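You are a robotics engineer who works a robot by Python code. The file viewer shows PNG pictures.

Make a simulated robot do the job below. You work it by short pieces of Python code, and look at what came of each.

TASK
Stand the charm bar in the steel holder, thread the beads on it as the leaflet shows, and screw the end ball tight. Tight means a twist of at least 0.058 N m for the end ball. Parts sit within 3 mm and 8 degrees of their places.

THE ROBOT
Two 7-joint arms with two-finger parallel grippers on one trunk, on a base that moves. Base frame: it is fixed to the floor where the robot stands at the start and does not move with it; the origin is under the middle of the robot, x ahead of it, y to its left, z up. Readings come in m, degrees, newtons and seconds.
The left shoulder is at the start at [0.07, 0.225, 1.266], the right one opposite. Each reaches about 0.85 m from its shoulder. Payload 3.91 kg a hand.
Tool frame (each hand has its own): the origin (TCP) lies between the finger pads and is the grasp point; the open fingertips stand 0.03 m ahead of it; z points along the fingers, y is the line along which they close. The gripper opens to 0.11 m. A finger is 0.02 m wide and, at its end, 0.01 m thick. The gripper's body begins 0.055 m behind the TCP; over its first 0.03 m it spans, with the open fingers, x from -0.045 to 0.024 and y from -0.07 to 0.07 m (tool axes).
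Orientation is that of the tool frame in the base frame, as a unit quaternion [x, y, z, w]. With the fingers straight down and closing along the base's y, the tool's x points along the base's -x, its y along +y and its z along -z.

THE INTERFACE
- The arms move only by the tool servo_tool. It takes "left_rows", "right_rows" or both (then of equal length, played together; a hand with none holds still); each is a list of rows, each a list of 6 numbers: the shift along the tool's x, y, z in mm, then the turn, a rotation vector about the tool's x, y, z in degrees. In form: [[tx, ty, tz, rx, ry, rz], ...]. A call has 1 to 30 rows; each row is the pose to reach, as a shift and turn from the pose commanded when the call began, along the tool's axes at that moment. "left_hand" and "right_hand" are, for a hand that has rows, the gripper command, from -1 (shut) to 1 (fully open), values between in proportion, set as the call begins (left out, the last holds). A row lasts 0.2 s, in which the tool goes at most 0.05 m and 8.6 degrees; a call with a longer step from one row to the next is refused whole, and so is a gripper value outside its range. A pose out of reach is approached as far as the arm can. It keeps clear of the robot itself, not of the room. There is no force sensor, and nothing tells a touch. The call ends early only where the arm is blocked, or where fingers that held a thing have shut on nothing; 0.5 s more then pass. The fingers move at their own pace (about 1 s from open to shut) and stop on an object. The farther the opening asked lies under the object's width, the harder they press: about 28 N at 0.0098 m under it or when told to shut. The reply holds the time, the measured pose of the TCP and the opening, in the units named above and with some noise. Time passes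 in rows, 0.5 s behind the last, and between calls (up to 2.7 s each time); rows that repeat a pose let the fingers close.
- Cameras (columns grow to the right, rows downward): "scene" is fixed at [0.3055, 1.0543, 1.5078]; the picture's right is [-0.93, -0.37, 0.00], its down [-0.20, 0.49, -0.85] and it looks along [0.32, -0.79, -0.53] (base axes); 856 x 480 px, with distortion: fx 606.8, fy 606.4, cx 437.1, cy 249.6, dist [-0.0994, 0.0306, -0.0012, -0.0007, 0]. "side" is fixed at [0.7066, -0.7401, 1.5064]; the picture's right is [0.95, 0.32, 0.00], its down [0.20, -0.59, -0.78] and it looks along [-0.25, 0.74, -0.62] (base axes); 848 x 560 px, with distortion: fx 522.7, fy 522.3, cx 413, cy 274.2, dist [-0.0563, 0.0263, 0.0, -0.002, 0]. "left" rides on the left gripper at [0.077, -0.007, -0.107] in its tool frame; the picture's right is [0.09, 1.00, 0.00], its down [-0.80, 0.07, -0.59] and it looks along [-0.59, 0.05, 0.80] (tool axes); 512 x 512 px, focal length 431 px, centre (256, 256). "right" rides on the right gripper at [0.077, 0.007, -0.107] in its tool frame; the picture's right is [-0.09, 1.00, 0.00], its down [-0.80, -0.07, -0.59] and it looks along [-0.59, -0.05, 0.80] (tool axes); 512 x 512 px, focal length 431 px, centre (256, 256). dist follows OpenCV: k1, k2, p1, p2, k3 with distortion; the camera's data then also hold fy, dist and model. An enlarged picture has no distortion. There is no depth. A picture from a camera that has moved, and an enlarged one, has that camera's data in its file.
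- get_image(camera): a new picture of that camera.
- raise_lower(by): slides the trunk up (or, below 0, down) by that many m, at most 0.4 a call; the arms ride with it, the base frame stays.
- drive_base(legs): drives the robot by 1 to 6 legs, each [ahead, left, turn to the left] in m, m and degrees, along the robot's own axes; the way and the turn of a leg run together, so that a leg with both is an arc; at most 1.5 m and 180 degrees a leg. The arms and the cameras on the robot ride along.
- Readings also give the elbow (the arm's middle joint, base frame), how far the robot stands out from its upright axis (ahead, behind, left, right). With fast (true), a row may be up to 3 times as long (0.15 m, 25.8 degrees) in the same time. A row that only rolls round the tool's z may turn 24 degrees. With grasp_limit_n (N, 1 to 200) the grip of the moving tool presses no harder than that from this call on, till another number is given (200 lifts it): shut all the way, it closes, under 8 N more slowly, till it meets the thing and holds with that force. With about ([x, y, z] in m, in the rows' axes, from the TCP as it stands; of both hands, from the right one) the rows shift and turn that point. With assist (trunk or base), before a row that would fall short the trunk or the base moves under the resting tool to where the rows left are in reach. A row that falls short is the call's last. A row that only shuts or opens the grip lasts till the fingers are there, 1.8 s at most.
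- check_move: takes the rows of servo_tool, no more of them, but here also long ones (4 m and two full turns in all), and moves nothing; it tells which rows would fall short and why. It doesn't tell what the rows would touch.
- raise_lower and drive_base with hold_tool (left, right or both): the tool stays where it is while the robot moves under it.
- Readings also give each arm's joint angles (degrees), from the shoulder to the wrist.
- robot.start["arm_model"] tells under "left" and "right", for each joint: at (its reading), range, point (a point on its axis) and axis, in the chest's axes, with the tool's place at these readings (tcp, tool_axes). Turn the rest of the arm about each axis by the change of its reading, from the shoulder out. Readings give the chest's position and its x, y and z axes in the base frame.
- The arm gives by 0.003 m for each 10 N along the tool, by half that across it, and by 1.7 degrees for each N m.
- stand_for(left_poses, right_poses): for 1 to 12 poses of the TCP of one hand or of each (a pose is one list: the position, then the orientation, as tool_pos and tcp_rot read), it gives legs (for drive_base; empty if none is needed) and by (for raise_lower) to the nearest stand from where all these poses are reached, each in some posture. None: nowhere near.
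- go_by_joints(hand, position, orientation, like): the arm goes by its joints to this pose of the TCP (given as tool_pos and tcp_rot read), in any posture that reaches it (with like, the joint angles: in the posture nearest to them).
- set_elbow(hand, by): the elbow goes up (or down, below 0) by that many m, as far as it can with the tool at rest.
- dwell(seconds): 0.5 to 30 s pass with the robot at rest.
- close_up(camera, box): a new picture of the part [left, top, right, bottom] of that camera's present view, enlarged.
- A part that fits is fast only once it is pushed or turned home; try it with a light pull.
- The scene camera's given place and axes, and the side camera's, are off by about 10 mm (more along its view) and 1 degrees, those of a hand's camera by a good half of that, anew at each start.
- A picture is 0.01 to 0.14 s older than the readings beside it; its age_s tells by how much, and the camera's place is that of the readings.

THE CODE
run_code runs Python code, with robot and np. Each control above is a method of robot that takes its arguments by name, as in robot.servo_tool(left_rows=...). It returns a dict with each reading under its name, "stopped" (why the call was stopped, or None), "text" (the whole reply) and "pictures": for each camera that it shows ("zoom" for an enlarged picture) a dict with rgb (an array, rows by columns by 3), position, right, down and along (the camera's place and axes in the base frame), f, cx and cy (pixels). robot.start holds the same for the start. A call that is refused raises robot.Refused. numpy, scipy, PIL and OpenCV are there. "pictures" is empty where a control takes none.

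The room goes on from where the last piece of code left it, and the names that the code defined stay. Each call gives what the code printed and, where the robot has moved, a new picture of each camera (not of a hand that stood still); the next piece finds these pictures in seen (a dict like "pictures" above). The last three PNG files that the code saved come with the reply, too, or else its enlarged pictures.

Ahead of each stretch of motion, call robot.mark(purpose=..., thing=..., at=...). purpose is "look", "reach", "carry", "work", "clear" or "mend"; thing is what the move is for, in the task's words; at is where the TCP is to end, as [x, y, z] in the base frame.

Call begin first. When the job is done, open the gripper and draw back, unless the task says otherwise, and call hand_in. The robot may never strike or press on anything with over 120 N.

Request:
begin()

```text
The code runs in /workdir/runs/start0.
t: 0.0
left_tool_pos: [0.5987, 0.1724, 1.0684]
left_tcp_rot: [-0.001, 1.0, -0.001, 0.0]
left_opening: 0.11
left_joint angles: [108.8, 21.4, -112.2, 65.0, -83.7, 22.0, 131.5]
left_elbow: [0.3417, 0.3176, 1.351]
right_tool_pos: [0.3861, -0.2197, 1.1196]
right_tcp_rot: [0.0, 1.0, 0.0, -0.001]
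right_opening: 0.11
right_joint angles: [-24.5, 136.6, 38.0, 128.2, -64.1, 33.5, 161.6]
right_elbow: [0.1772, -0.4236, 1.4649]
trunk travel left (down, up): [-0.761, 0.179]
robot x, y, heading: [-0.0015, 0.0005, 0.1]
stands out: [0.652, 0.265, 0.396, 0.501]
chest position: [0.0048, -0.0011, 1.2662]
chest axes: [[1.0, 0.0, -0.0043], [0.0, 1.0, 0.0004], [0.0043, -0.0004, 1.0]]
at 0 s; pictures: scene, right, left, side
```

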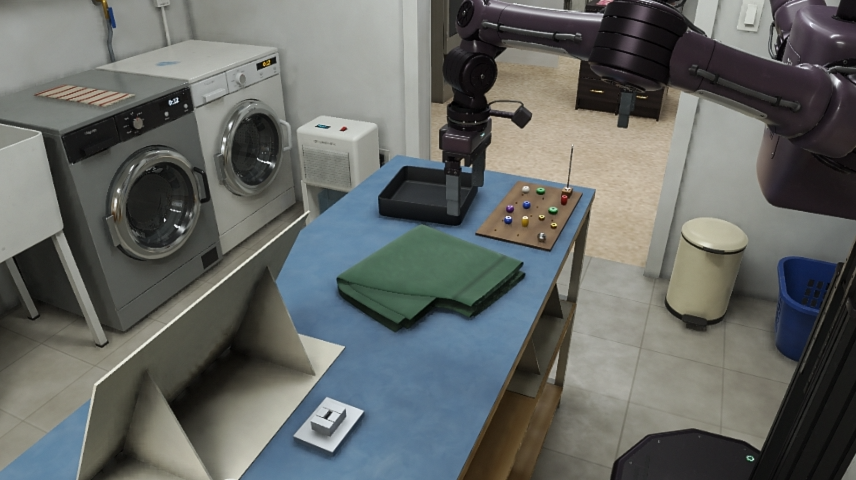

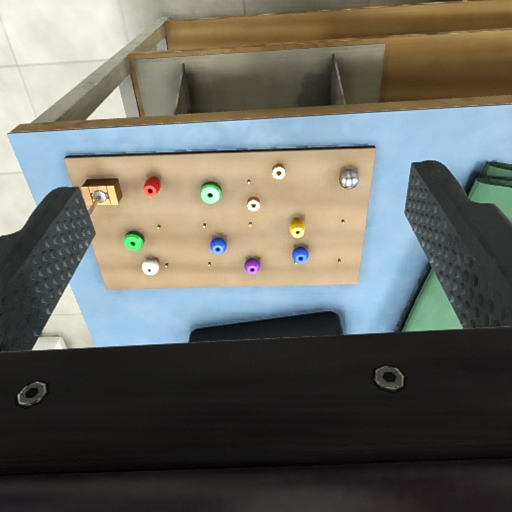

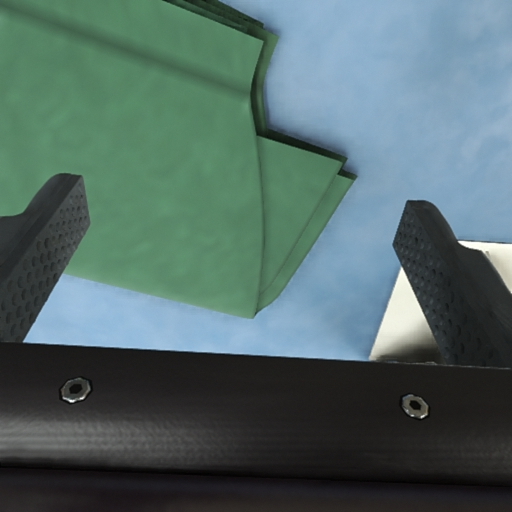

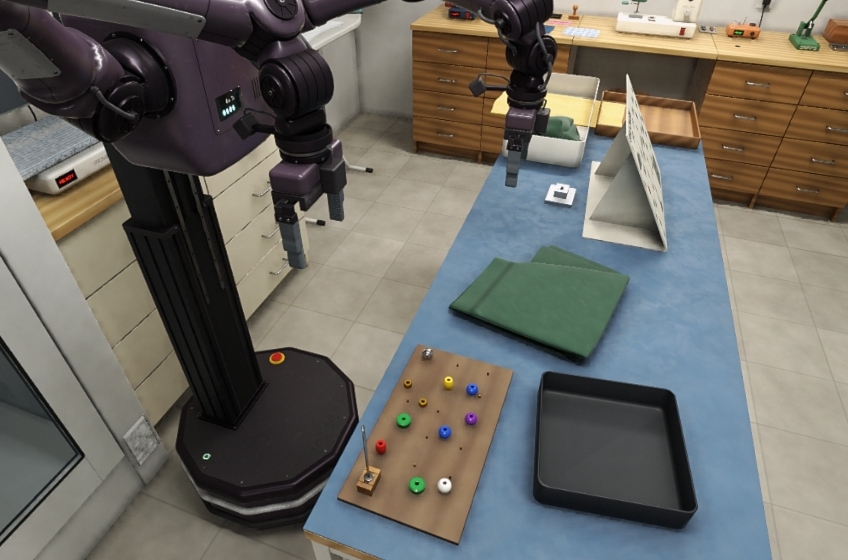

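```python
from PIL import Image
import json
print(robot.start.keys())
for k,v in robot.start['pictures'].items():
    print(k,{a:b for a,b in v.items() if a!='rgb'})
print(robot.start['arm_model'])
def cu(cam,box,name):
    r=robot.close_up(camera=cam,box=box)
    p=r['pictures']['zoom']
    Image.fromarray(p['rgb']).save(name+'.png')
    print(name,p['rgb'].shape,{a:b for a,b in p.items() if a!='rgb'})
    return p
z1=cu('side',[560,60,720,260],'z1')
z2=cu('side',[330,330,530,550],'z2')
z3=cu('scene',[280,380,380,470],'z3')
```

```text
dict_keys(['stopped', 'text', 't', 'left_tool_pos', 'left_tcp_rot', 'left_opening', 'left_joint angles', 'left_elbow', 'right_tool_pos', 'right_tcp_rot', 'right_opening', 'right_joint angles', 'right_elbow', 'trunk travel left (down, up)', 'robot x, y, heading', 'stands out', 'chest position', 'chest axes', 'pictures', 'arm_model'])
scene {'position': array([0.3055, 1.0543, 1.5078]), 'right': array([-0.9279, -0.3729,  0.    ]), 'down': array([-0.1981,  0.4929, -0.8473]), 'along': array([ 0.3159, -0.7862, -0.5312]), 'f': 606.8, 'cx': 437.1, 'cy': 249.6, 'fy': 606.4, 'dist': array([-0.0994,  0.0306, -0.0012, -0.0007,  0.    ]), 'model': 'radial', 'age_s': 0.096}
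right {'position': array([ 0.3079, -0.213 ,  1.2266]), 'right': array([8.790e-02, 9.961e-01, 3.000e-04]), 'down': array([ 0.8016, -0.0708,  0.5936]), 'along': array([ 0.5914, -0.0519, -0.8048]), 'f': 430.8, 'cx': 256.0, 'cy': 256.0, 'age_s': 0.019}
left {'position': array([0.5216, 0.1672, 1.1749]), 'right': array([-8.730e-02,  9.961e-01,  7.000e-04]), 'down': array([0.8013, 0.0698, 0.594 ]), 'along': array([ 0.5918,  0.0524, -0.8044]), 'f': 430.8, 'cx': 256.0, 'cy': 256.0, 'age_s': 0.017}
side {'position': array([ 0.7066, -0.7401,  1.5064]), 'right': array([0.9472, 0.3208, 0.    ]), 'down': array([ 0.1997, -0.5897, -0.7825]), 'along': array([-0.251 ,  0.7411, -0.6226]), 'f': 522.7, 'cx': 413.0, 'cy': 274.2, 'fy': 522.3, 'dist': array([-0.0563,  0.0263,  0.    , -0.002 ,  0.    ]), 'model': 'radial', 'age_s': 0.061}
{'left': {'at': [108.8, 21.36, -112.2, 64.99, -83.7, 22.03, 131.46], 'range': [[-66.0, 170.0], [-23.0, 147.0], [-147.0, 147.0], [2.0, 144.0], [-84.0, 84.0], [-115.0, 115.0], [-172.0, 172.0]], 'point': [[0.0646, 0.1556, 0.0004], [0.0646, 0.2256, 0.0004], [0.1438, 0.2584, 0.0277], [0.3375, 0.3176, 0.0866], [0.57, 0.1527, 0.067], [0.5892, 0.1737, -0.0024], [0.5896, 0.1737, -0.0574]], 'axis': [[0.0, -1.0, 0.0004], [-0.3263, 0.0004, 0.9453], [-0.8803, -0.3644, -0.3037], [0.172, 0.3515, -0.9203], [-0.6109, -0.6948, -0.3795], [-0.7493, 0.6622, -0.0063], [-0.008, 0.0005, 1.0]], 'slides': [False, False, False, False, False, False, False], 'tcp': [0.5907, 0.1736, -0.1924], 'tool_axes': [[-1.0, 0.0002, -0.008], [0.0002, 1.0, -0.0005], [0.008, -0.0005, -1.0]]}, 'right': {'at': [-24.47, 136.55, 37.99, 128.25, -64.05, 33.54, 161.57], 'range': [[-66.0, 170.0], [-23.0, 147.0], [-147.0, 147.0], [2.0, 144.0], [-84.0, 84.0], [-115.0, 115.0], [-172.0, 172.0]], 'point': [[0.0646,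 -0.1544, 0.0005], [0.0646, -0.2244, 0.0006], [0.0914, -0.2863, 0.0602], [0.1718, -0.4217, 0.2005], [0.3347, -0.2057, 0.1088], [0.3745, -0.2188, 0.0466], [0.3749, -0.2188, -0.0084]], 'axis': [[0.0, -1.0, 0.0004], [-0.9119, 0.0002, 0.4103], [0.2979, -0.6874, 0.6624], [-0.3389, 0.5725, 0.7466], [0.7864, -0.2632, 0.5588], [0.3161, 0.9487, 0.002], [0.0078, -0.0005, -1.0]], 'slides': [False, False, False, False, False, False, False], 'tcp': [0.376, -0.2189, -0.1434], 'tool_axes': [[-1.0, 0.0001, -0.0078], [0.0001, 1.0, -0.0005], [0.0078, -0.0005, -1.0]]}}
z1 (565, 848, 3) {'position': array([ 0.7066, -0.7401,  1.5064]), 'right': array([0.9472, 0.3208, 0.    ]), 'down': array([ 0.1997, -0.5897, -0.7825]), 'along': array([-0.251 ,  0.7411, -0.6226]), 'f': 1437.5, 'cx': -213.3, 'cy': 604.6, 'age_s': 0.061}
z2 (565, 848, 3) {'position': array([ 0.7066, -0.7401,  1.5064]), 'right': array([0.9472, 0.3208, 0.    ]), 'down': array([ 0.1997, -0.5897, -0.7825]), 'along': array([-0.251 ,  0.7411, -0.6226]), 'f': 1313.5, 'cx': 379.3, 'cy': -140.5, 'age_s': 0.061}
z3 (479, 856, 3) {'position': array([0.3055, 1.0543, 1.5078]), 'right': array([-0.9279, -0.3729,  0.    ]), 'down': array([-0.1981,  0.4929, -0.8473]), 'along': array([ 0.3159, -0.7862, -0.5312]), 'f': 3095.8, 'cx': 982.9, 'cy': -669.9, 'age_s': 0.096}
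at 0 s; pictures: z1.png, z2.png, z3.png
```

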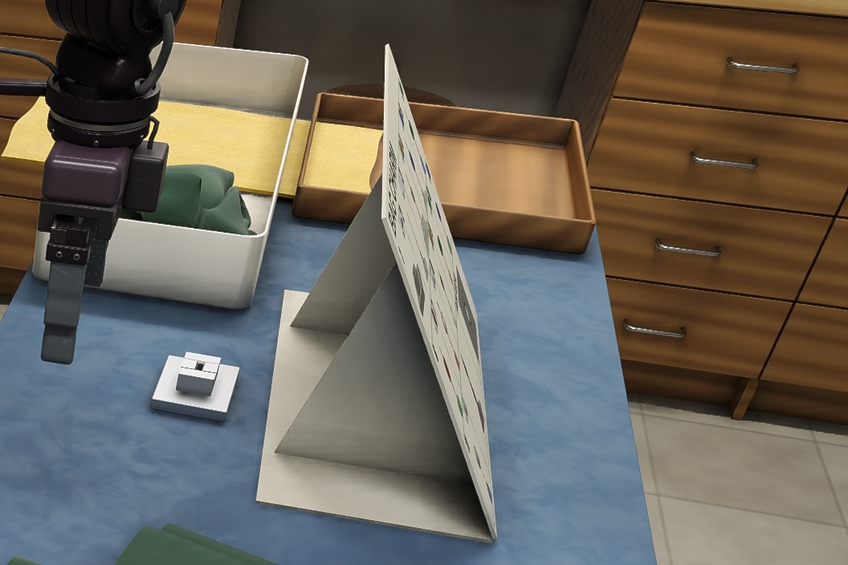

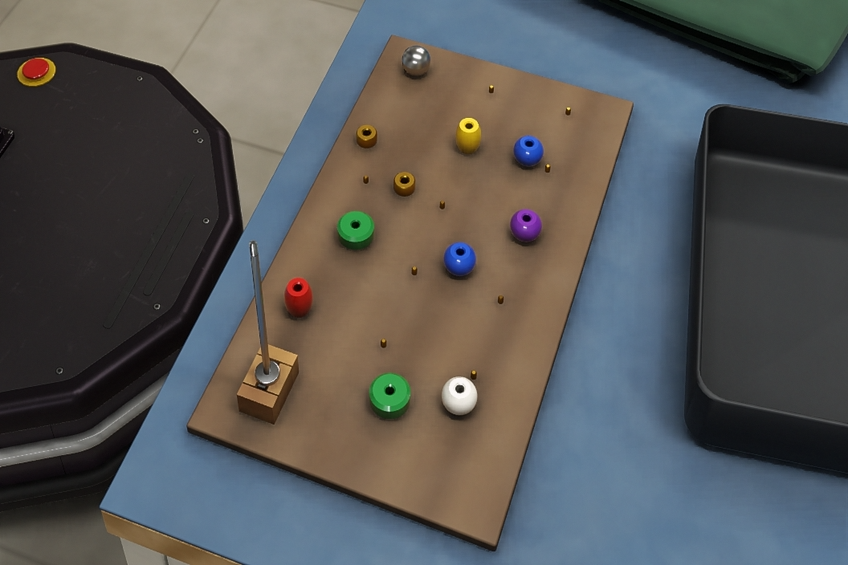

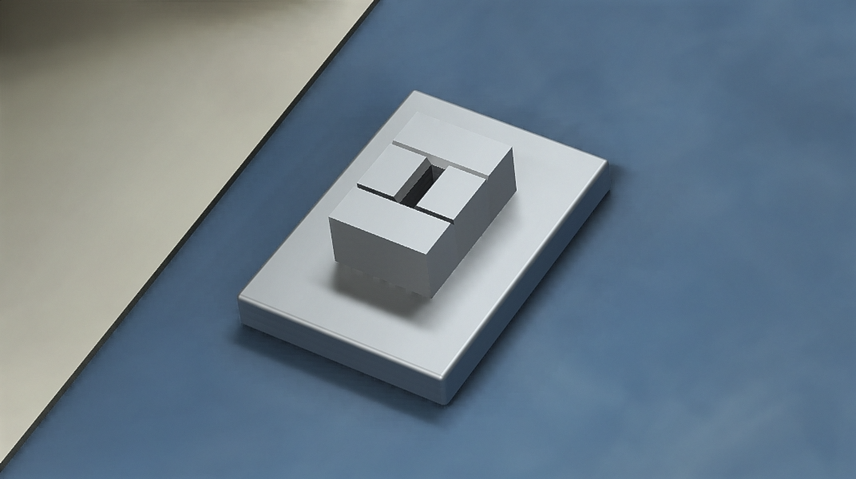

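```python
z4=cu('side',[615,70,685,165],'z4')
z5=cu('side',[620,160,690,255],'z5')
z6=cu('side',[330,420,410,505],'z6')
```

```text
z4 (565, 848, 3) {'position': array([ 0.7066, -0.7401,  1.5064]), 'right': array([0.9472, 0.3208, 0.    ]), 'down': array([ 0.1997, -0.5897, -0.7825]), 'along': array([-0.251 ,  0.7411, -0.6226]), 'f': 3003.5, 'cx': -964.4, 'cy': 1200.4, 'age_s': 0.061}
z5 (565, 848, 3) {'position': array([ 0.7066, -0.7401,  1.5064]), 'right': array([0.9472, 0.3208, 0.    ]), 'down': array([ 0.1997, -0.5897, -0.7825]), 'along': array([-0.251 ,  0.7411, -0.6226]), 'f': 3046.2, 'cx': -1009.3, 'cy': 678.3, 'age_s': 0.061}
z6 (565, 848, 3) {'position': array([ 0.7066, -0.7401,  1.5064]), 'right': array([0.9472, 0.3208, 0.    ]), 'down': array([ 0.1997, -0.5897, -0.7825]), 'along': array([-0.251 ,  0.7411, -0.6226]), 'f': 3396.5, 'cx': 704.9, 'cy': -952.0, 'age_s': 0.061}
at 0 s; pictures: z4.png, z5.png, z6.png
```

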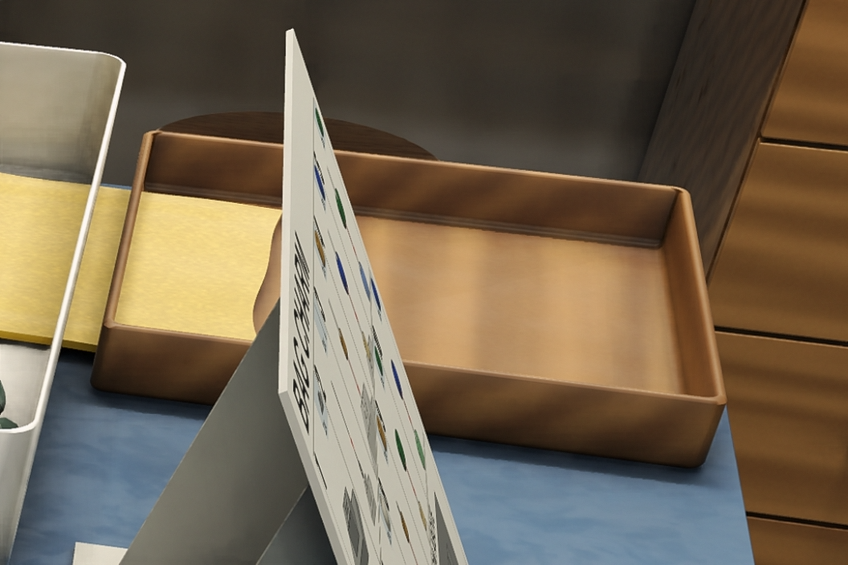

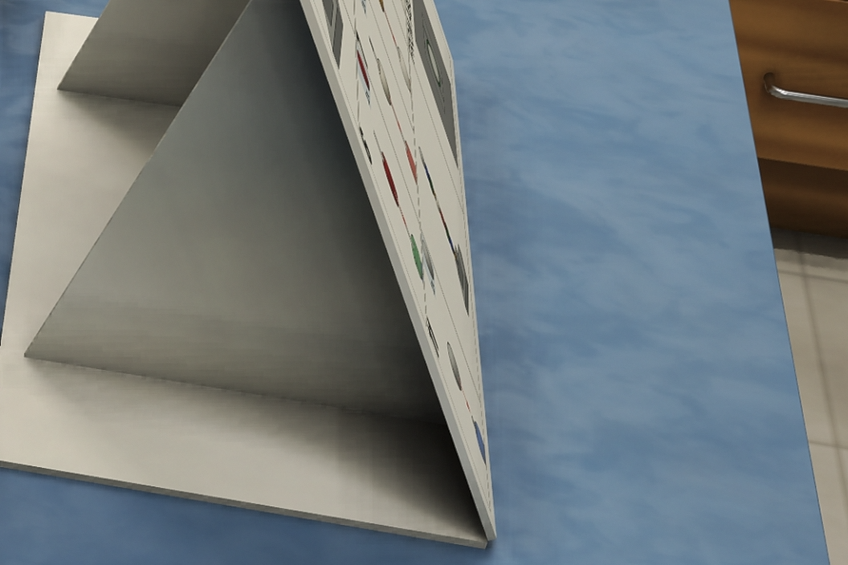

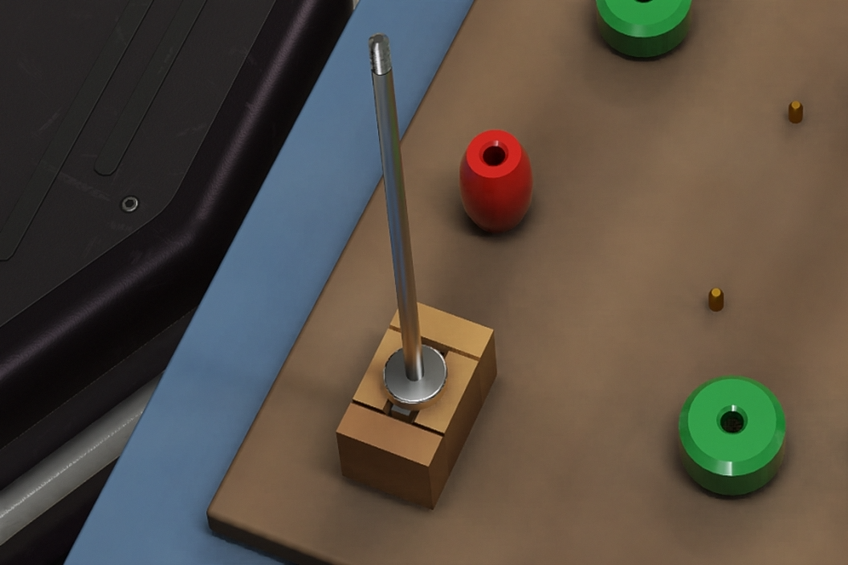

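```python
import cv2
from scipy.spatial.transform import Rotation as Rot
from scipy.optimize import least_squares
np.set_printoptions(precision=4,suppress=True)
def ray(p,u,v):
    if 'dist' in p and p.get('dist') is not None:
        K=np.array([[p['f'],0,p['cx']],[0,p.get('fy',p['f']),p['cy']],[0,0,1]])
        x,y=cv2.undistortPoints(np.array([[[u,v]]],float),K,np.array(p['dist']))[0,0]
    else:
        x=(u-p['cx'])/p['f'];y=(v-p['cy'])/p.get('fy',p['f'])
    d=x*np.array(p['right'])+y*np.array(p['down'])+np.array(p['along'])
    return np.array(p['position']),d/np.linalg.norm(d)
def proj(p,X):
    X=np.array(X,float)-np.array(p['position'])
    c=np.array([X@p['right'],X@p['down'],X@p['along']])
    if 'dist' in p and p.get('dist') is not None:
        K=np.array([[p['f'],0,p['cx']],[0,p.get('fy',p['f']),p['cy']],[0,0,1]])
        return cv2.projectPoints(c[None],np.zeros(3),np.zeros(3),K,np.array(p['dist']))[0][0,0]
    return np.array([p['cx']+p['f']*c[0]/c[2],p['cy']+p.get('fy',p['f'])*c[1]/c[2]])
def onz(p,u,v,z):
    o,d=ray(p,u,v);return o+d*(z-o[2])/d[2]
def tri(obs):
    A=np.zeros((3,3));b=np.zeros(3);rs=[]
    for p,u,v in obs:
        o,d=ray(p,u,v);M=np.eye(3)-np.outer(d,d);A+=M;b+=M@o;rs.append((o,M))
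    X=np.linalg.solve(A,b)
    return X,[round(float(np.linalg.norm(M@(X-o))),4) for o,M in rs]
S=robot.start['pictures']
z7=cu('scene',[470,140,600,255],'z7')
z8=cu('right',[60,130,230,300],'z8')
z9=cu('right',[215,130,385,300],'z9')
```

```text
z7 (479, 856, 3) {'position': array([0.3055, 1.0543, 1.5078]), 'right': array([-0.9279, -0.3729,  0.    ]), 'down': array([-0.1981,  0.4929, -0.8473]), 'along': array([ 0.3159, -0.7862, -0.5312]), 'f': 2502.5, 'cx': 20.4, 'cy': 456.4, 'age_s': 0.096}
z8 (512, 512, 3) {'position': array([ 0.3079, -0.213 ,  1.2266]), 'right': array([0.0879, 0.9961, 0.0003]), 'down': array([ 0.8016, -0.0708,  0.5936]), 'along': array([ 0.5914, -0.0519, -0.8048]), 'f': 1297.5, 'cx': 590.3, 'cy': 379.5, 'age_s': 0.019}
z9 (512, 512, 3) {'position': array([ 0.3079, -0.213 ,  1.2266]), 'right': array([0.0879, 0.9961, 0.0003]), 'down': array([ 0.8016, -0.0708,  0.5936]), 'along': array([ 0.5914, -0.0519, -0.8048]), 'f': 1297.5, 'cx': 123.5, 'cy': 379.5, 'age_s': 0.019}
at 0 s; pictures: z7.png, z8.png, z9.png
```

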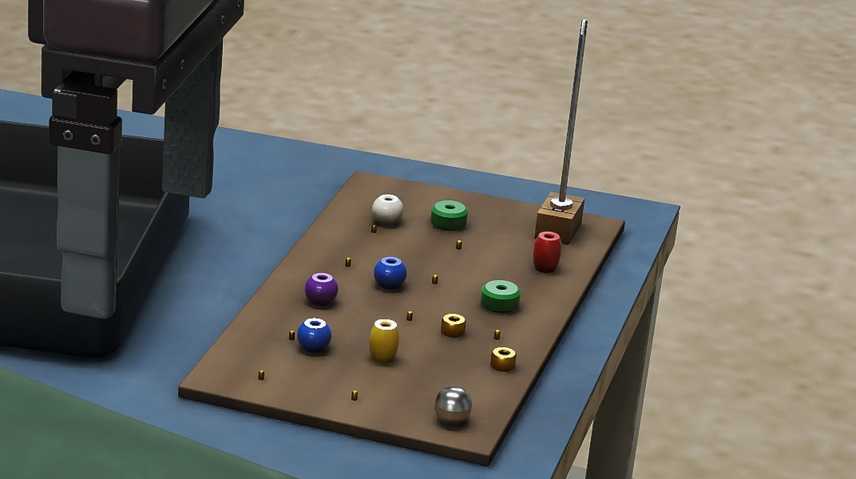

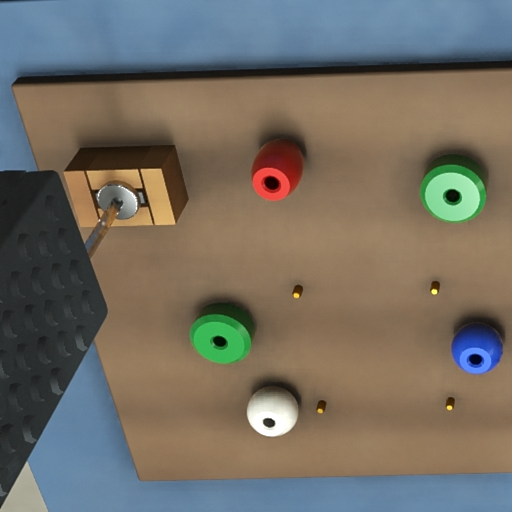

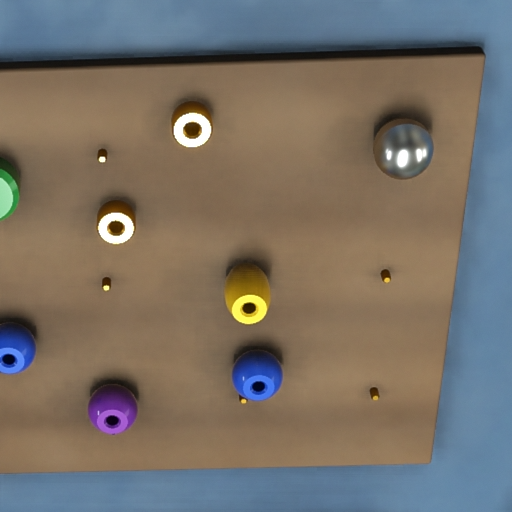

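```python
pts={
'red':[(z2,297.5,287.5),(z7,548.5,235.5),(z8,271.5,183.5)],
'green1':[(z2,355.5,224.5),(z7,501,287.5),(z8,452,196.5)],
'green2':[(z2,390,390),(z7,449.5,207),(z8,219,342)],
'white':[(z2,459.5,389),(z7,388,197),(z8,269,423)],
'blue1':[(z2,459.5,251),(z7,390.5,260.5),(z8,476,360)],
'purple':[(z2,526,217),(z7,321.5,277),(z9,112.5,421)],
'blue2':[(z2,529,143.5),(z7,315,323),(z9,258.5,386.5)],
'yellow':[(z2,469,126),(z7,385.5,324.5),(z9,249,308.5)],
'gold1':[(z2,366.5,131.5),(z7,504,352),(z9,192,129.5)],
'gold2':[(z2,404,179.5),(z7,453.5,318.5),(z9,116,228)],
'ball':[(z2,416,61),(z7,453,405),(z9,403.5,148.5)],
'barbase':[(z2,267,373),(z7,562,202),(z8,117,202)],
'bartop':[(z2,253,243),(z7,584,21)],
'c1':[(z2,188,427),(z7,624.5,220.5),(z8,12,85)],
'c2':[(z2,496,546),(z7,355,171),(z8,139,480)],
'c3':[(z2,633,102),(z7,178.5,388.5),(z9,431,462)],
'c4':[(z2,392,36),(z7,490,457),(z9,484.5,54)],
'hold':[(z1,200,365),(z3,422,186)],
'leafTL':[(z1,385,219),(S['scene'],308,212)],
'leafTR':[(z1,387,45),(S['scene'],94,386)],
'leafbase1':[(z1,257,498),(S['scene'],345,347)],
'hb1':[(z1,151,399),(z3,609,161)],
'hb2':[(z1,224,411),(z3,415,91)],
'hb3':[(z1,238,367),(z3,239,297)],
'hb4':[(z1,168,356),(z3,443,379)],
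}
for k,v in pts.items(): print(k,*tri(v))
```

```text
red [ 0.5142 -0.3336  0.8176] [0.0076, 0.0064, 0.0099]
green1 [ 0.5298 -0.2738  0.8076] [0.0075, 0.0056, 0.009]
green2 [ 0.5846 -0.3724  0.8072] [0.0079, 0.0073, 0.0108]
white [ 0.6223 -0.3614  0.8119] [0.0075, 0.0069, 0.0101]
blue1 [ 0.5983 -0.2746  0.8125] [0.0073, 0.0059, 0.0088]
purple [ 0.6313 -0.2375  0.813 ] [0.0072, 0.0058, 0.0085]
blue2 [ 0.6191 -0.1793  0.8131] [0.0066, 0.0049, 0.0072]
yellow [ 0.5785 -0.1823  0.8186] [0.0066, 0.0046, 0.0072]
gold1 [ 0.5115 -0.1988  0.8055] [0.007, 0.0041, 0.0077]
gold2 [ 0.548  -0.2287  0.8053] [0.0071, 0.0049, 0.0081]
ball [ 0.5244 -0.1261  0.8066] [0.0056, 0.0029, 0.0058]
barbase [ 0.517  -0.3892  0.8156] [0.0078, 0.0076, 0.0111]
bartop [ 0.5164 -0.3776  0.9332] [0.0009, 0.0009]
c1 [ 0.4806 -0.422   0.7935] [0.0077, 0.0072, 0.0114]
c2 [ 0.6615 -0.4302  0.7939] [0.0082, 0.0082, 0.0118]
c3 [ 0.6775 -0.106   0.7968] [0.006, 0.0052, 0.0066]
c4 [ 0.4966 -0.0976  0.7954] [0.0054, 0.0023, 0.0054]
hold [0.6881 0.5384 0.8299] [0.0022, 0.0022]
leafTL [0.8002 0.3657 1.0624] [0.0032, 0.0032]
leafTR [0.7978 0.7806 1.0678] [0.0012, 0.0012]
leafbase1 [0.7586 0.3674 0.8021] [0.0032, 0.0032]
hb1 [0.6515 0.4946 0.8105] [0.0014, 0.0014]
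hb2 [0.7191 0.4923 0.8114] [0.0014, 0.0014]
hb3 [0.724  0.58   0.8124] [0.0015, 0.0015]
hb4 [0.6565 0.5826 0.8114] [0.0014, 0.0014]
at 0 s; pictures: none, as the robot has not moved
```

```python
# leaflet corners as normalised side-camera coords
def nrm(p,u,v): return [(u-p['cx'])/p['f'],(v-p['cy'])/p['f']]
src=np.array([nrm(z4,286,391),nrm(z4,293,29),nrm(z5,454,60),nrm(z5,496,538)],np.float32)
W,H=1260,890
dst=np.array([[0,0],[W,0],[W,H],[0,H]],np.float32)
Hm=cv2.getPerspectiveTransform(dst,src)
gx,gy=np.meshgrid(np.arange(W),np.arange(H))
q=cv2.perspectiveTransform(np.stack([gx,gy],-1).astype(np.float32),Hm)
acc=np.zeros((H,W,3));wt=np.zeros((H,W,1))
for y0 in range(66,170,13):
    p=robot.close_up(camera='side',box=[600+(y0%7),y0,690+(y0%7),y0+88])['pictures']['zoom']
    mx=(q[...,0]*p['f']+p['cx']).astype(np.float32);my=(q[...,1]*p['f']+p['cy']).astype(np.float32)
    im=cv2.remap(p['rgb'],mx,my,cv2.INTER_CUBIC).astype(float)
    m=((mx>2)&(mx<845)&(my>2)&(my<562))[...,None]
    acc+=im*m;wt+=m
out=(acc/np.maximum(wt,1)*1.3).clip(0,255).astype(np.uint8)
Image.fromarray(out).save('leaf.png')
```

```text
at 0 s; pictures: leaf.png
```

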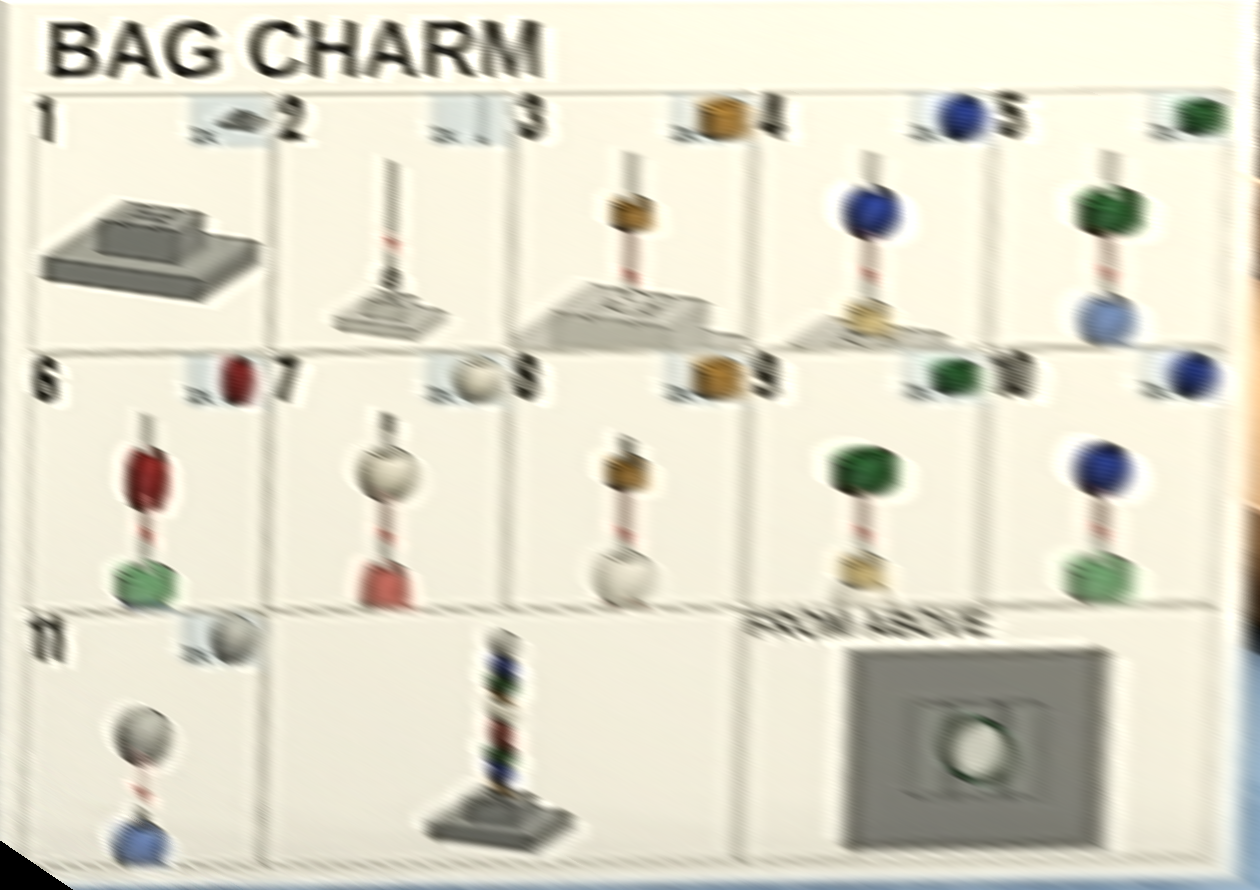

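```python
f1=cu('scene',[425,130,505,222],'f1')
f2=cu('side',[255,175,365,275],'f2')
a=cu('left',[0,150,200,350],'f3a');b=cu('left',[312,175,512,375],'f3b')
Image.fromarray(np.hstack([a['rgb'],b['rgb']])).save('f3.png')
Image.fromarray(f1['rgb']).save('f1.png');Image.fromarray(f2['rgb']).save('f2.png')
f3a,f3b=a,b
for i in range(4):
    r=robot.get_image(camera='left')
    print({k:v for k,v in r.items() if k not in('pictures','text')})
    print(r['pictures']['left']['position'],r['pictures']['left']['along'])
```

```text
f1 (479, 856, 3) {'position': array([0.3055, 1.0543, 1.5078]), 'right': array([-0.9279, -0.3729,  0.    ]), 'down': array([-0.1981,  0.4929, -0.8473]), 'along': array([ 0.3159, -0.7862, -0.5312]), 'f': 3140.1, 'cx': 282.5, 'cy': 622.1, 'age_s': 0.096}
f2 (565, 848, 3) {'position': array([ 0.7066, -0.7401,  1.5064]), 'right': array([0.9472, 0.3208, 0.    ]), 'down': array([ 0.1997, -0.5897, -0.7825]), 'along': array([-0.251 ,  0.7411, -0.6226]), 'f': 2936.6, 'cx': 1004.7, 'cy': 560.9, 'age_s': 0.061}
f3a (512, 512, 3) {'position': array([0.5216, 0.1672, 1.1749]), 'right': array([-0.0873,  0.9961,  0.0007]), 'down': array([0.8013, 0.0698, 0.594 ]), 'along': array([ 0.5918,  0.0524, -0.8044]), 'f': 1102.9, 'cx': 655.4, 'cy': 271.4, 'age_s': 0.017}
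f3b (512, 512, 3) {'position': array([0.5216, 0.1672, 1.1749]), 'right': array([-0.0873,  0.9961,  0.0007]), 'down': array([0.8013, 0.0698, 0.594 ]), 'along': array([ 0.5918,  0.0524, -0.8044]), 'f': 1102.9, 'cx': -143.4, 'cy': 207.4, 'age_s': 0.017}
{'stopped': None, 'taken': ''}
[0.5216 0.1672 1.1749] [ 0.5918  0.0524 -0.8044]
{'stopped': None, 'taken': ''}
[0.5216 0.1672 1.1749] [ 0.5918  0.0524 -0.8044]
{'stopped': None, 'taken': ''}
[0.5216 0.1672 1.1749] [ 0.5918  0.0524 -0.8044]
{'stopped': None, 'taken': ''}
[0.5216 0.1672 1.1749] [ 0.5918  0.0524 -0.8044]
at 0 s; pictures: f3.png, f1.png, f2.png
```

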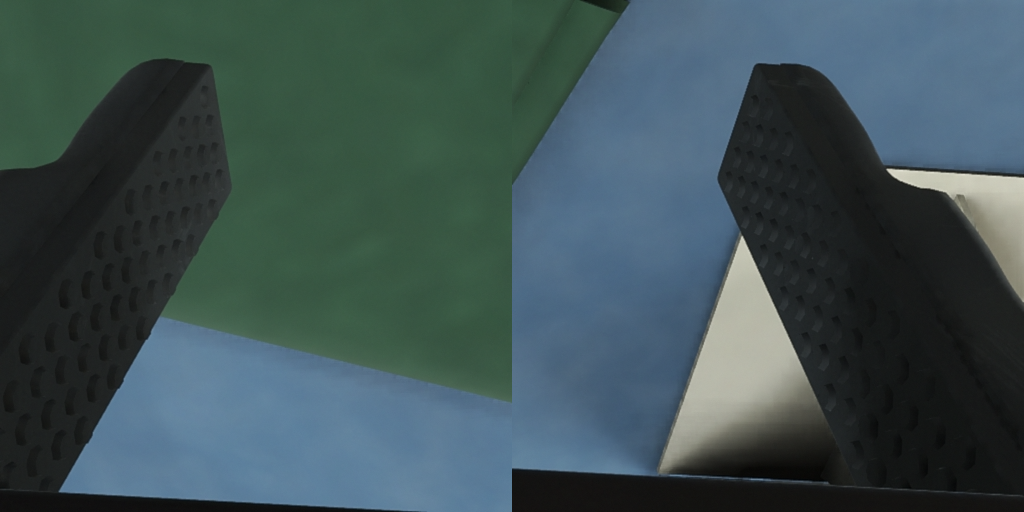

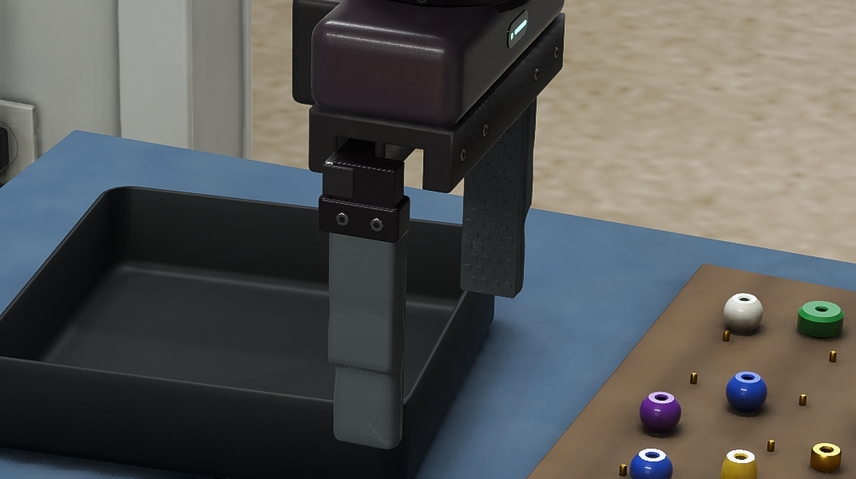

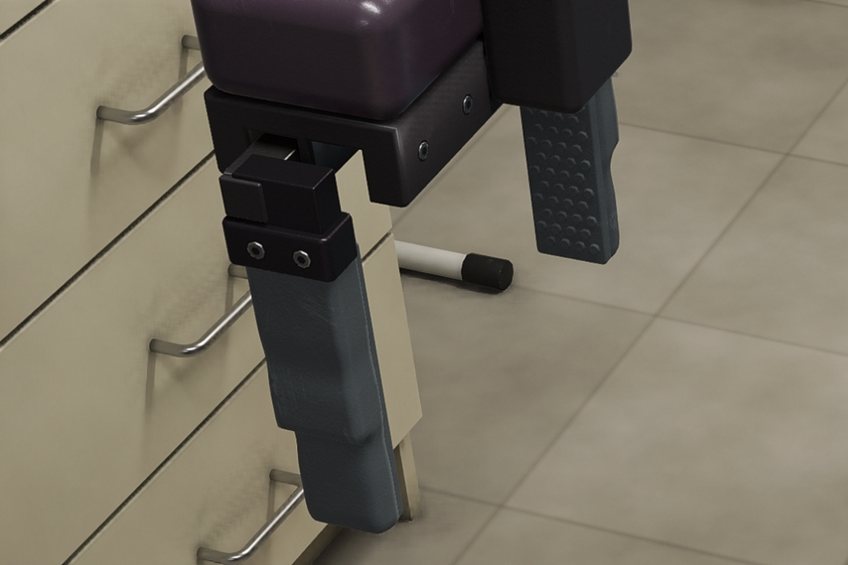

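```python
st=robot.start
def pose(r,h='left'): return np.array(r[h+'_tool_pos']),Rot.from_quat(r[h+'_tcp_rot']).as_matrix()
pL,RL=pose(st);pR,RR=pose(st,'right')
print(st['left_tool_pos'],st['left_tcp_rot'],st['left_opening'])
for sx in(1,-1):
  print('L-',proj(f3a,pL+RL@[sx*.01,-.055,.03]),'L+',proj(f3b,pL+RL@[sx*.01,.055,.03])+[512,0],'scene',proj(f1,pL+RL@[sx*.01,-.055,.03]),'side',proj(f2,pR+RR@[sx*.01,.055,.03]))
def camT(p): return np.array(p['position']),np.array([p['right'],p['down'],p['along']]).T
c,Rc=camT(S['left']);print(RL.T@(c-pL),RL.T@Rc)
c,Rc=camT(S['right']);print(RR.T@(c-pR),RR.T@Rc)
f4a=cu('right',[0,150,200,350],'f4a');f4b=cu('right',[312,135,512,335],'f4b')
g=lambda im,ga=0.6:((im/255.)**ga*255).astype(np.uint8)
f5=cu('side',[470,120,590,213],'f5')
f6=cu('scene',[420,70,560,170],'f6')
Image.fromarray(g(np.hstack([f4a['rgb'],f4b['rgb']]))).save('f4.png')
```

```text
[0.5987, 0.1724, 1.0684] [-0.001, 1.0, -0.001, 0.0] 0.11
L- [237.5271  41.3049] L+ [758.2415  39.3055] scene [535.1133 270.7514] side [513.8523 258.428 ]
L- [256.8396 169.8526] L+ [718.7676 158.8518] scene [479.7307 261.3495] side [583.4683 271.9244]
[ 0.0771 -0.0053 -0.1065] [[ 0.0853 -0.8014 -0.5919]
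 [ 0.9963  0.067   0.0528]
 [-0.0027 -0.5941  0.8043]]
[ 0.0784  0.0067 -0.1068] [[-0.0879 -0.8004 -0.593 ]
 [ 0.9961 -0.0708 -0.0519]
 [-0.0005 -0.5952  0.8036]]
f4a (512, 512, 3) {'position': array([ 0.3079, -0.213 ,  1.2266]), 'right': array([0.0879, 0.9961, 0.0003]), 'down': array([ 0.8016, -0.0708,  0.5936]), 'along': array([ 0.5914, -0.0519, -0.8048]), 'f': 1102.9, 'cx': 655.4, 'cy': 271.4, 'age_s': 0.019}
f4b (512, 512, 3) {'position': array([ 0.3079, -0.213 ,  1.2266]), 'right': array([0.0879, 0.9961, 0.0003]), 'down': array([ 0.8016, -0.0708,  0.5936]), 'along': array([ 0.5914, -0.0519, -0.8048]), 'f': 1102.9, 'cx': -143.4, 'cy': 309.8, 'age_s': 0.019}
f5 (565, 848, 3) {'position': array([ 0.7066, -0.7401,  1.5064]), 'right': array([0.9472, 0.3208, 0.    ]), 'down': array([ 0.1997, -0.5897, -0.7825]), 'along': array([-0.251 ,  0.7411, -0.6226]), 'f': 3118.3, 'cx': -281.6, 'cy': 931.5, 'age_s': 0.061}
f6 (479, 856, 3) {'position': array([0.3055, 1.0543, 1.5078]), 'right': array([-0.9279, -0.3729,  0.    ]), 'down': array([-0.1981,  0.4929, -0.8473]), 'along': array([ 0.3159, -0.7862, -0.5312]), 'f': 2849.2, 'cx': 176.1, 'cy': 853.6, 'age_s': 0.096}
at 0 s; pictures: f5.png, f6.png, f4.png
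```

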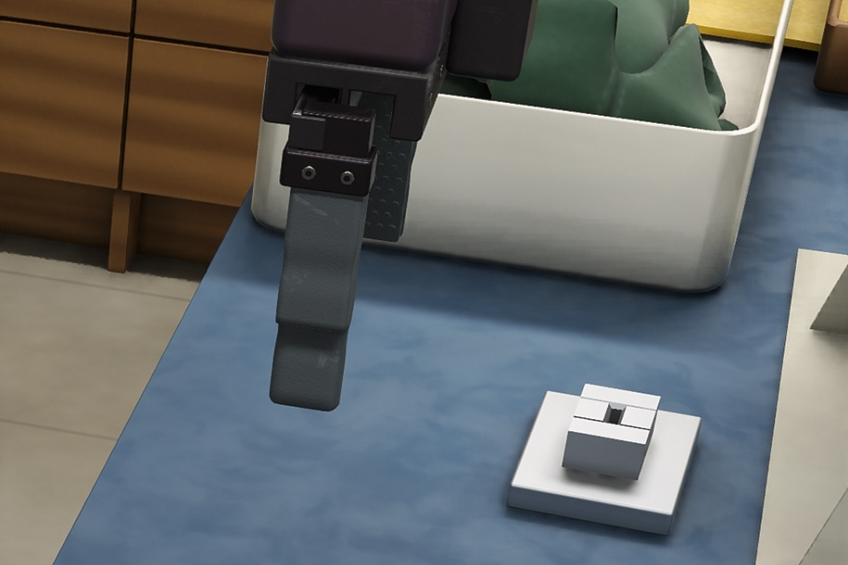

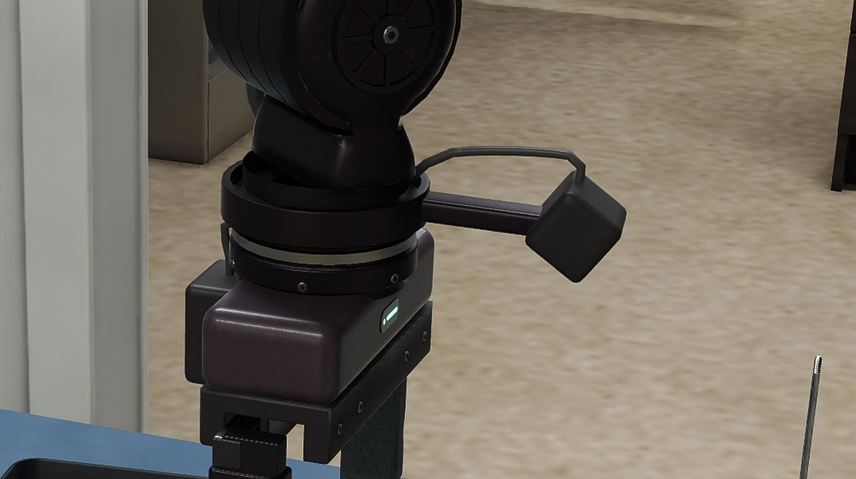

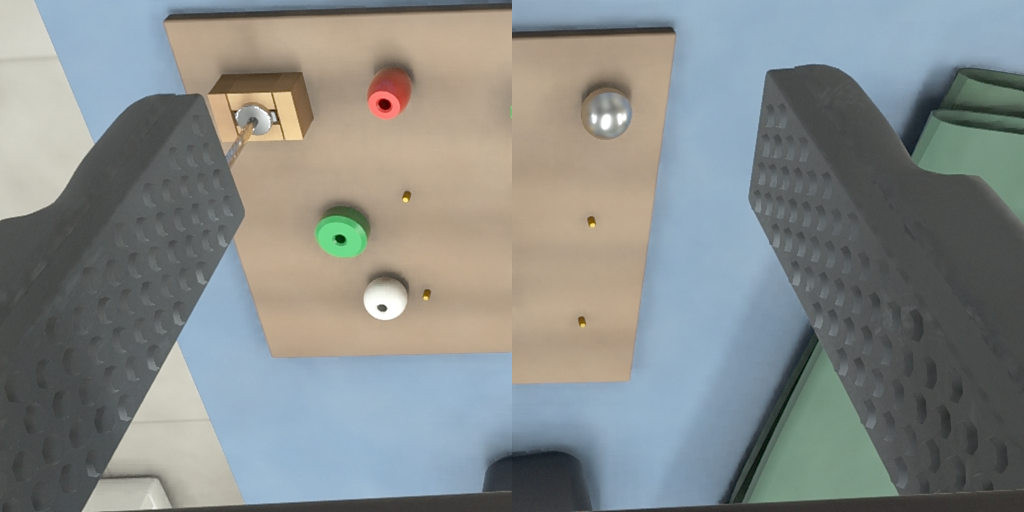

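```python
def mount(s):
    a=np.radians(5)*s; sp=0.594; cp=np.sqrt(1-sp*sp)
    Rz=Rot.from_rotvec([0,0,a]).as_matrix()
    return Rz@np.array([0.0775,0,-0.1068]),Rz@np.array([[0,-cp,-sp],[1,0,0],[0,-sp,cp]])
MNT={'left':mount(-1),'right':mount(1)}
print(MNT['left'])
CAL={k:np.zeros(6) for k in('scene','side','left','right')}
def light(p,cam): 
    q={k:v for k,v in p.items()};q['cam']=cam;return q
for p in(z1,z2,z4,z5,z6,f2,f5,S['side']):p['cam']='side'
for p in(z3,z7,f1,f6,S['scene']):p['cam']='scene'
for p in(z8,z9,f4a,f4b,S['right']):p['cam']='right'
for p in(f3a,f3b,S['left']):p['cam']='left'
def setT(p,c,R):
    q=dict(p);q['position']=c;q['right'],q['down'],q['along']=R.T;return q
def intool(p): return setT(p,*MNT[p['cam']])
def cor(p,cal=None):
    x=(cal or CAL)[p['cam']];c,R=camT(p)
    u,s,vt=np.linalg.svd(R);R=u@vt
    return setT(p,c+R@x[:3],R@Rot.from_rotvec(x[3:]).as_matrix())
cL=camT(S['left']);RL0=cL[1]@MNT['left'][1].T;pL0=cL[0]-RL0@MNT['left'][0]
cR=camT(S['right']);RR0=cR[1]@MNT['right'][1].T;pR0=cR[0]-RR0@MNT['right'][0]
print(pL0,RL0,pR0,RR0)
known=[(intool(f3a),212,64,[.01,-.055,.03],3),(intool(f3a),232,188,[-.01,-.055,.03],3),
(intool(f3b),755-512,64,[.01,.055,.03],3),(intool(f3b),717.5-512,179,[-.01,.055,.03],3),
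(intool(f4a),202,94,[.01,-.055,.03],3),(intool(f4a),245,213,[-.01,-.055,.03],3),
(intool(f4b),766-512,70,[.01,.055,.03],3),(intool(f4b),749-512,199,[-.01,.055,.03],3),
(f1,516,298,pL0+RL0@[.01,-.055,.03],3),(f1,461,289,pL0+RL0@[-.01,-.055,.03],3),
(f2,537,252,pR0+RR0@[.01,.055,.03],3),(f2,606,264,pR0+RR0@[-.01,.055,.03],3),
(f5,399,242,pL0+RL0@[-.01,.055,.03],3)]
pts['hb1'].append((f5,510,485));pts['hb2'].append((f5,673,514));pts['hb3'].append((f5,701,417));pts['hb4'].append((f5,548,391))
pts['bartop']=[(z6,378,40),(z7,584.5,21)]
del pts['leafTL'],pts['leafTR'],pts['leafbase1']
def BA(pts,known,extra=None,verbose=True):
    names=list(pts);cams=list(CAL)
    X0=[tri([(cor(o[0]),o[1],o[2]) for o in pts[n]])[0] for n in names]
    x0=np.concatenate([CAL[c] for c in cams]+X0)
    def res(x):
        cal={c:x[6*i:6*i+6] for i,c in enumerate(cams)};P=dict(zip(names,x[24:].reshape(-1,3)))
        cache={}
        def C(p):
            if id(p) not in cache: cache[id(p)]=cor(p,cal)
            return cache[id(p)]
        r=[]
        for n in names:
            for o in pts[n]: r+=list((proj(C(o[0]),P[n])-o[1:3])/(o[3] if len(o)>3 else 1.0))
        for p,u,v,X,s in known: r+=list((proj(C(p),X)-[u,v])/s)
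        for c in cams:
            k=1 if c in('scene','side') else .55
            r+=list(cal[c]/(k*np.array([.007,.007,.012,.012,.012,.012])))
        if extra: r+=list(extra(P))
        return np.array(r)
    s=least_squares(res,x0,x_scale=0.001,loss='soft_l1',f_scale=2)
    for i,c in enumerate(cams):CAL[c]=s.x[6*i:6*i+6]
    P=dict(zip(names,s.x[24:].reshape(-1,3)))
    sd=np.sqrt(np.diag(np.linalg.inv(s.jac.T@s.jac)))
    if verbose:
        for i,c in enumerate(cams):print(c,CAL[c][:3]*1e3,np.degrees(CAL[c][3:]),'sd',sd[6*i:6*i+3]*1e3)
        for i,n in enumerate(names):print(n,P[n],(sd[24+3*i:27+3*i]*1e3).round(1),[round(float(np.linalg.norm(proj(cor(o[0]),P[n])-o[1:3])),1) for o in pts[n]])
        print([(proj(cor(p),X)-[u,v]).round(1) for p,u,v,X,s in known])
    return P
def ex(P):
    zs=np.array([P[k][2] for k in('c1','c2','c3','c4')]);zh=np.array([P[k][2] for k in('hb1','hb2','hb3','hb4')])
    zb=np.array([P[k][2] for k in('white','blue1','blue2','purple')])
    return list((zs-zs.mean())/.0004)+list((zh-zh.mean())/.0004)+list((zb-zb.mean())/.0003)+[(P['green1'][2]-P['green2'][2])/.0003]
P=BA(pts,known,ex)
```

```text
(array([ 0.0772, -0.0068, -0.1068]), array([[ 0.0872, -0.8014, -0.5917],
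       [ 0.9962,  0.0701,  0.0518],
       [ 0.    , -0.594 ,  0.8045]]))
[0.5988 0.174  1.0681] [[-1.     -0.0001  0.0001]
 [-0.0001  0.9999  0.0007]
 [ 0.      0.0007 -0.9999]] [ 0.3851 -0.2198  1.1198] [[-1.      0.0007 -0.0004]
 [ 0.0006  1.      0.0003]
 [ 0.0005  0.0003 -1.    ]]
scene [4.3504 6.6331 2.4502] [ 0.7958  0.1252 -0.2587] sd [2.9856 2.3524 4.9869]
side [-4.2075  0.1252  0.4191] [-0.1549 -0.1925  0.2329] sd [2.7219 2.3522 2.9305]
left [ 3.2969 -3.475   4.4806] [-0.0145  0.0644  0.0704] sd [1.1079 0.9945 0.5844]
right [4.1795 0.1765 8.1167] [-0.0177 -0.0461 -0.4749] sd [0.5788 0.5016 0.5004]
red [ 0.5109 -0.3359  0.828 ] [1.  1.1 1.1] [0.4, 0.2, 0.1]
green1 [ 0.526  -0.2772  0.8179] [1.  1.  1.1] [0.6, 0.2, 0.3]
green2 [ 0.5805 -0.3741  0.8178] [1.3 1.3 1.1] [0.2, 0.5, 0.2]
white [ 0.6176 -0.3629  0.822 ] [1.3 1.3 1.1] [0.8, 0.9, 0.9]
blue1 [ 0.5934 -0.2777  0.8221] [1.1 1.1 1.1] [0.5, 0.6, 0.1]
purple [ 0.6257 -0.2412  0.8221] [1.1 1.1 1.1] [0.6, 0.7, 0.3]
blue2 [ 0.6134 -0.1841  0.822 ] [1.  1.1 1.1] [0.3, 0.3, 0.4]
yellow [ 0.5734 -0.1872  0.8279] [0.9 1.  1.1] [0.1, 0.1, 0.0]
gold1 [ 0.5075 -0.2039  0.8156] [0.9 1.  1.1] [0.6, 0.4, 0.4]
gold2 [ 0.5436 -0.2329  0.8154] [1.  1.  1.1] [0.5, 0.5, 0.2]
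ball [ 0.52   -0.1324  0.8161] [0.8 1.  1.1] [0.6, 0.3, 0.3]
barbase [ 0.5142 -0.3908  0.8264] [1.2 1.3 1.2] [0.4, 1.3, 0.8]
bartop [ 0.5137 -0.39    0.9459] [1.1 1.2 1. ] [0.2, 0.7]
c1 [ 0.4786 -0.4234  0.8048] [1.1 1.4 1.2] [0.5, 1.0, 0.3]
c2 [ 0.6568 -0.4312  0.8047] [1.6 1.5 1.2] [0.9, 0.3, 0.6]
c3 [ 0.6711 -0.1121  0.8047] [1.1 1.2 1.1] [0.4, 0.6, 0.3]
c4 [ 0.4927 -0.1049  0.8048] [0.8 1.  1.1] [0.4, 1.0, 0.5]
hold [0.6829 0.5271 0.829 ] [1.5 2.3 1.6] [0.5, 0.1]
hb1 [0.6468 0.4829 0.8105] [1.4 2.1 1.5] [0.9, 0.7, 0.6]
hb2 [0.7152 0.48   0.8105] [1.4 2.2 1.5] [2.4, 0.3, 1.4]
hb3 [0.7196 0.5685 0.8108] [1.5 2.5 1.6] [1.5, 0.2, 0.5]
hb4 [0.6516 0.5716 0.8106] [1.5 2.4 1.6] [1.0, 0.1, 0.6]
[array([-0.1, -3.3]), array([1.5, 3.2]), array([ 0.9, -2.8]), array([-2.2,  3.2]), array([ 0.4, -3.6]), array([3. , 3.9]), array([-0.3, -2.6]), array([-2.6,  4.5]), array([-0.5,  1. ]), array([-0.8,  0.4]), array([-2. , -1.2]), array([-1.3, -0.1]), array([-1.1, -0.5])]
at 0 s; pictures: none, as the robot has not moved
```

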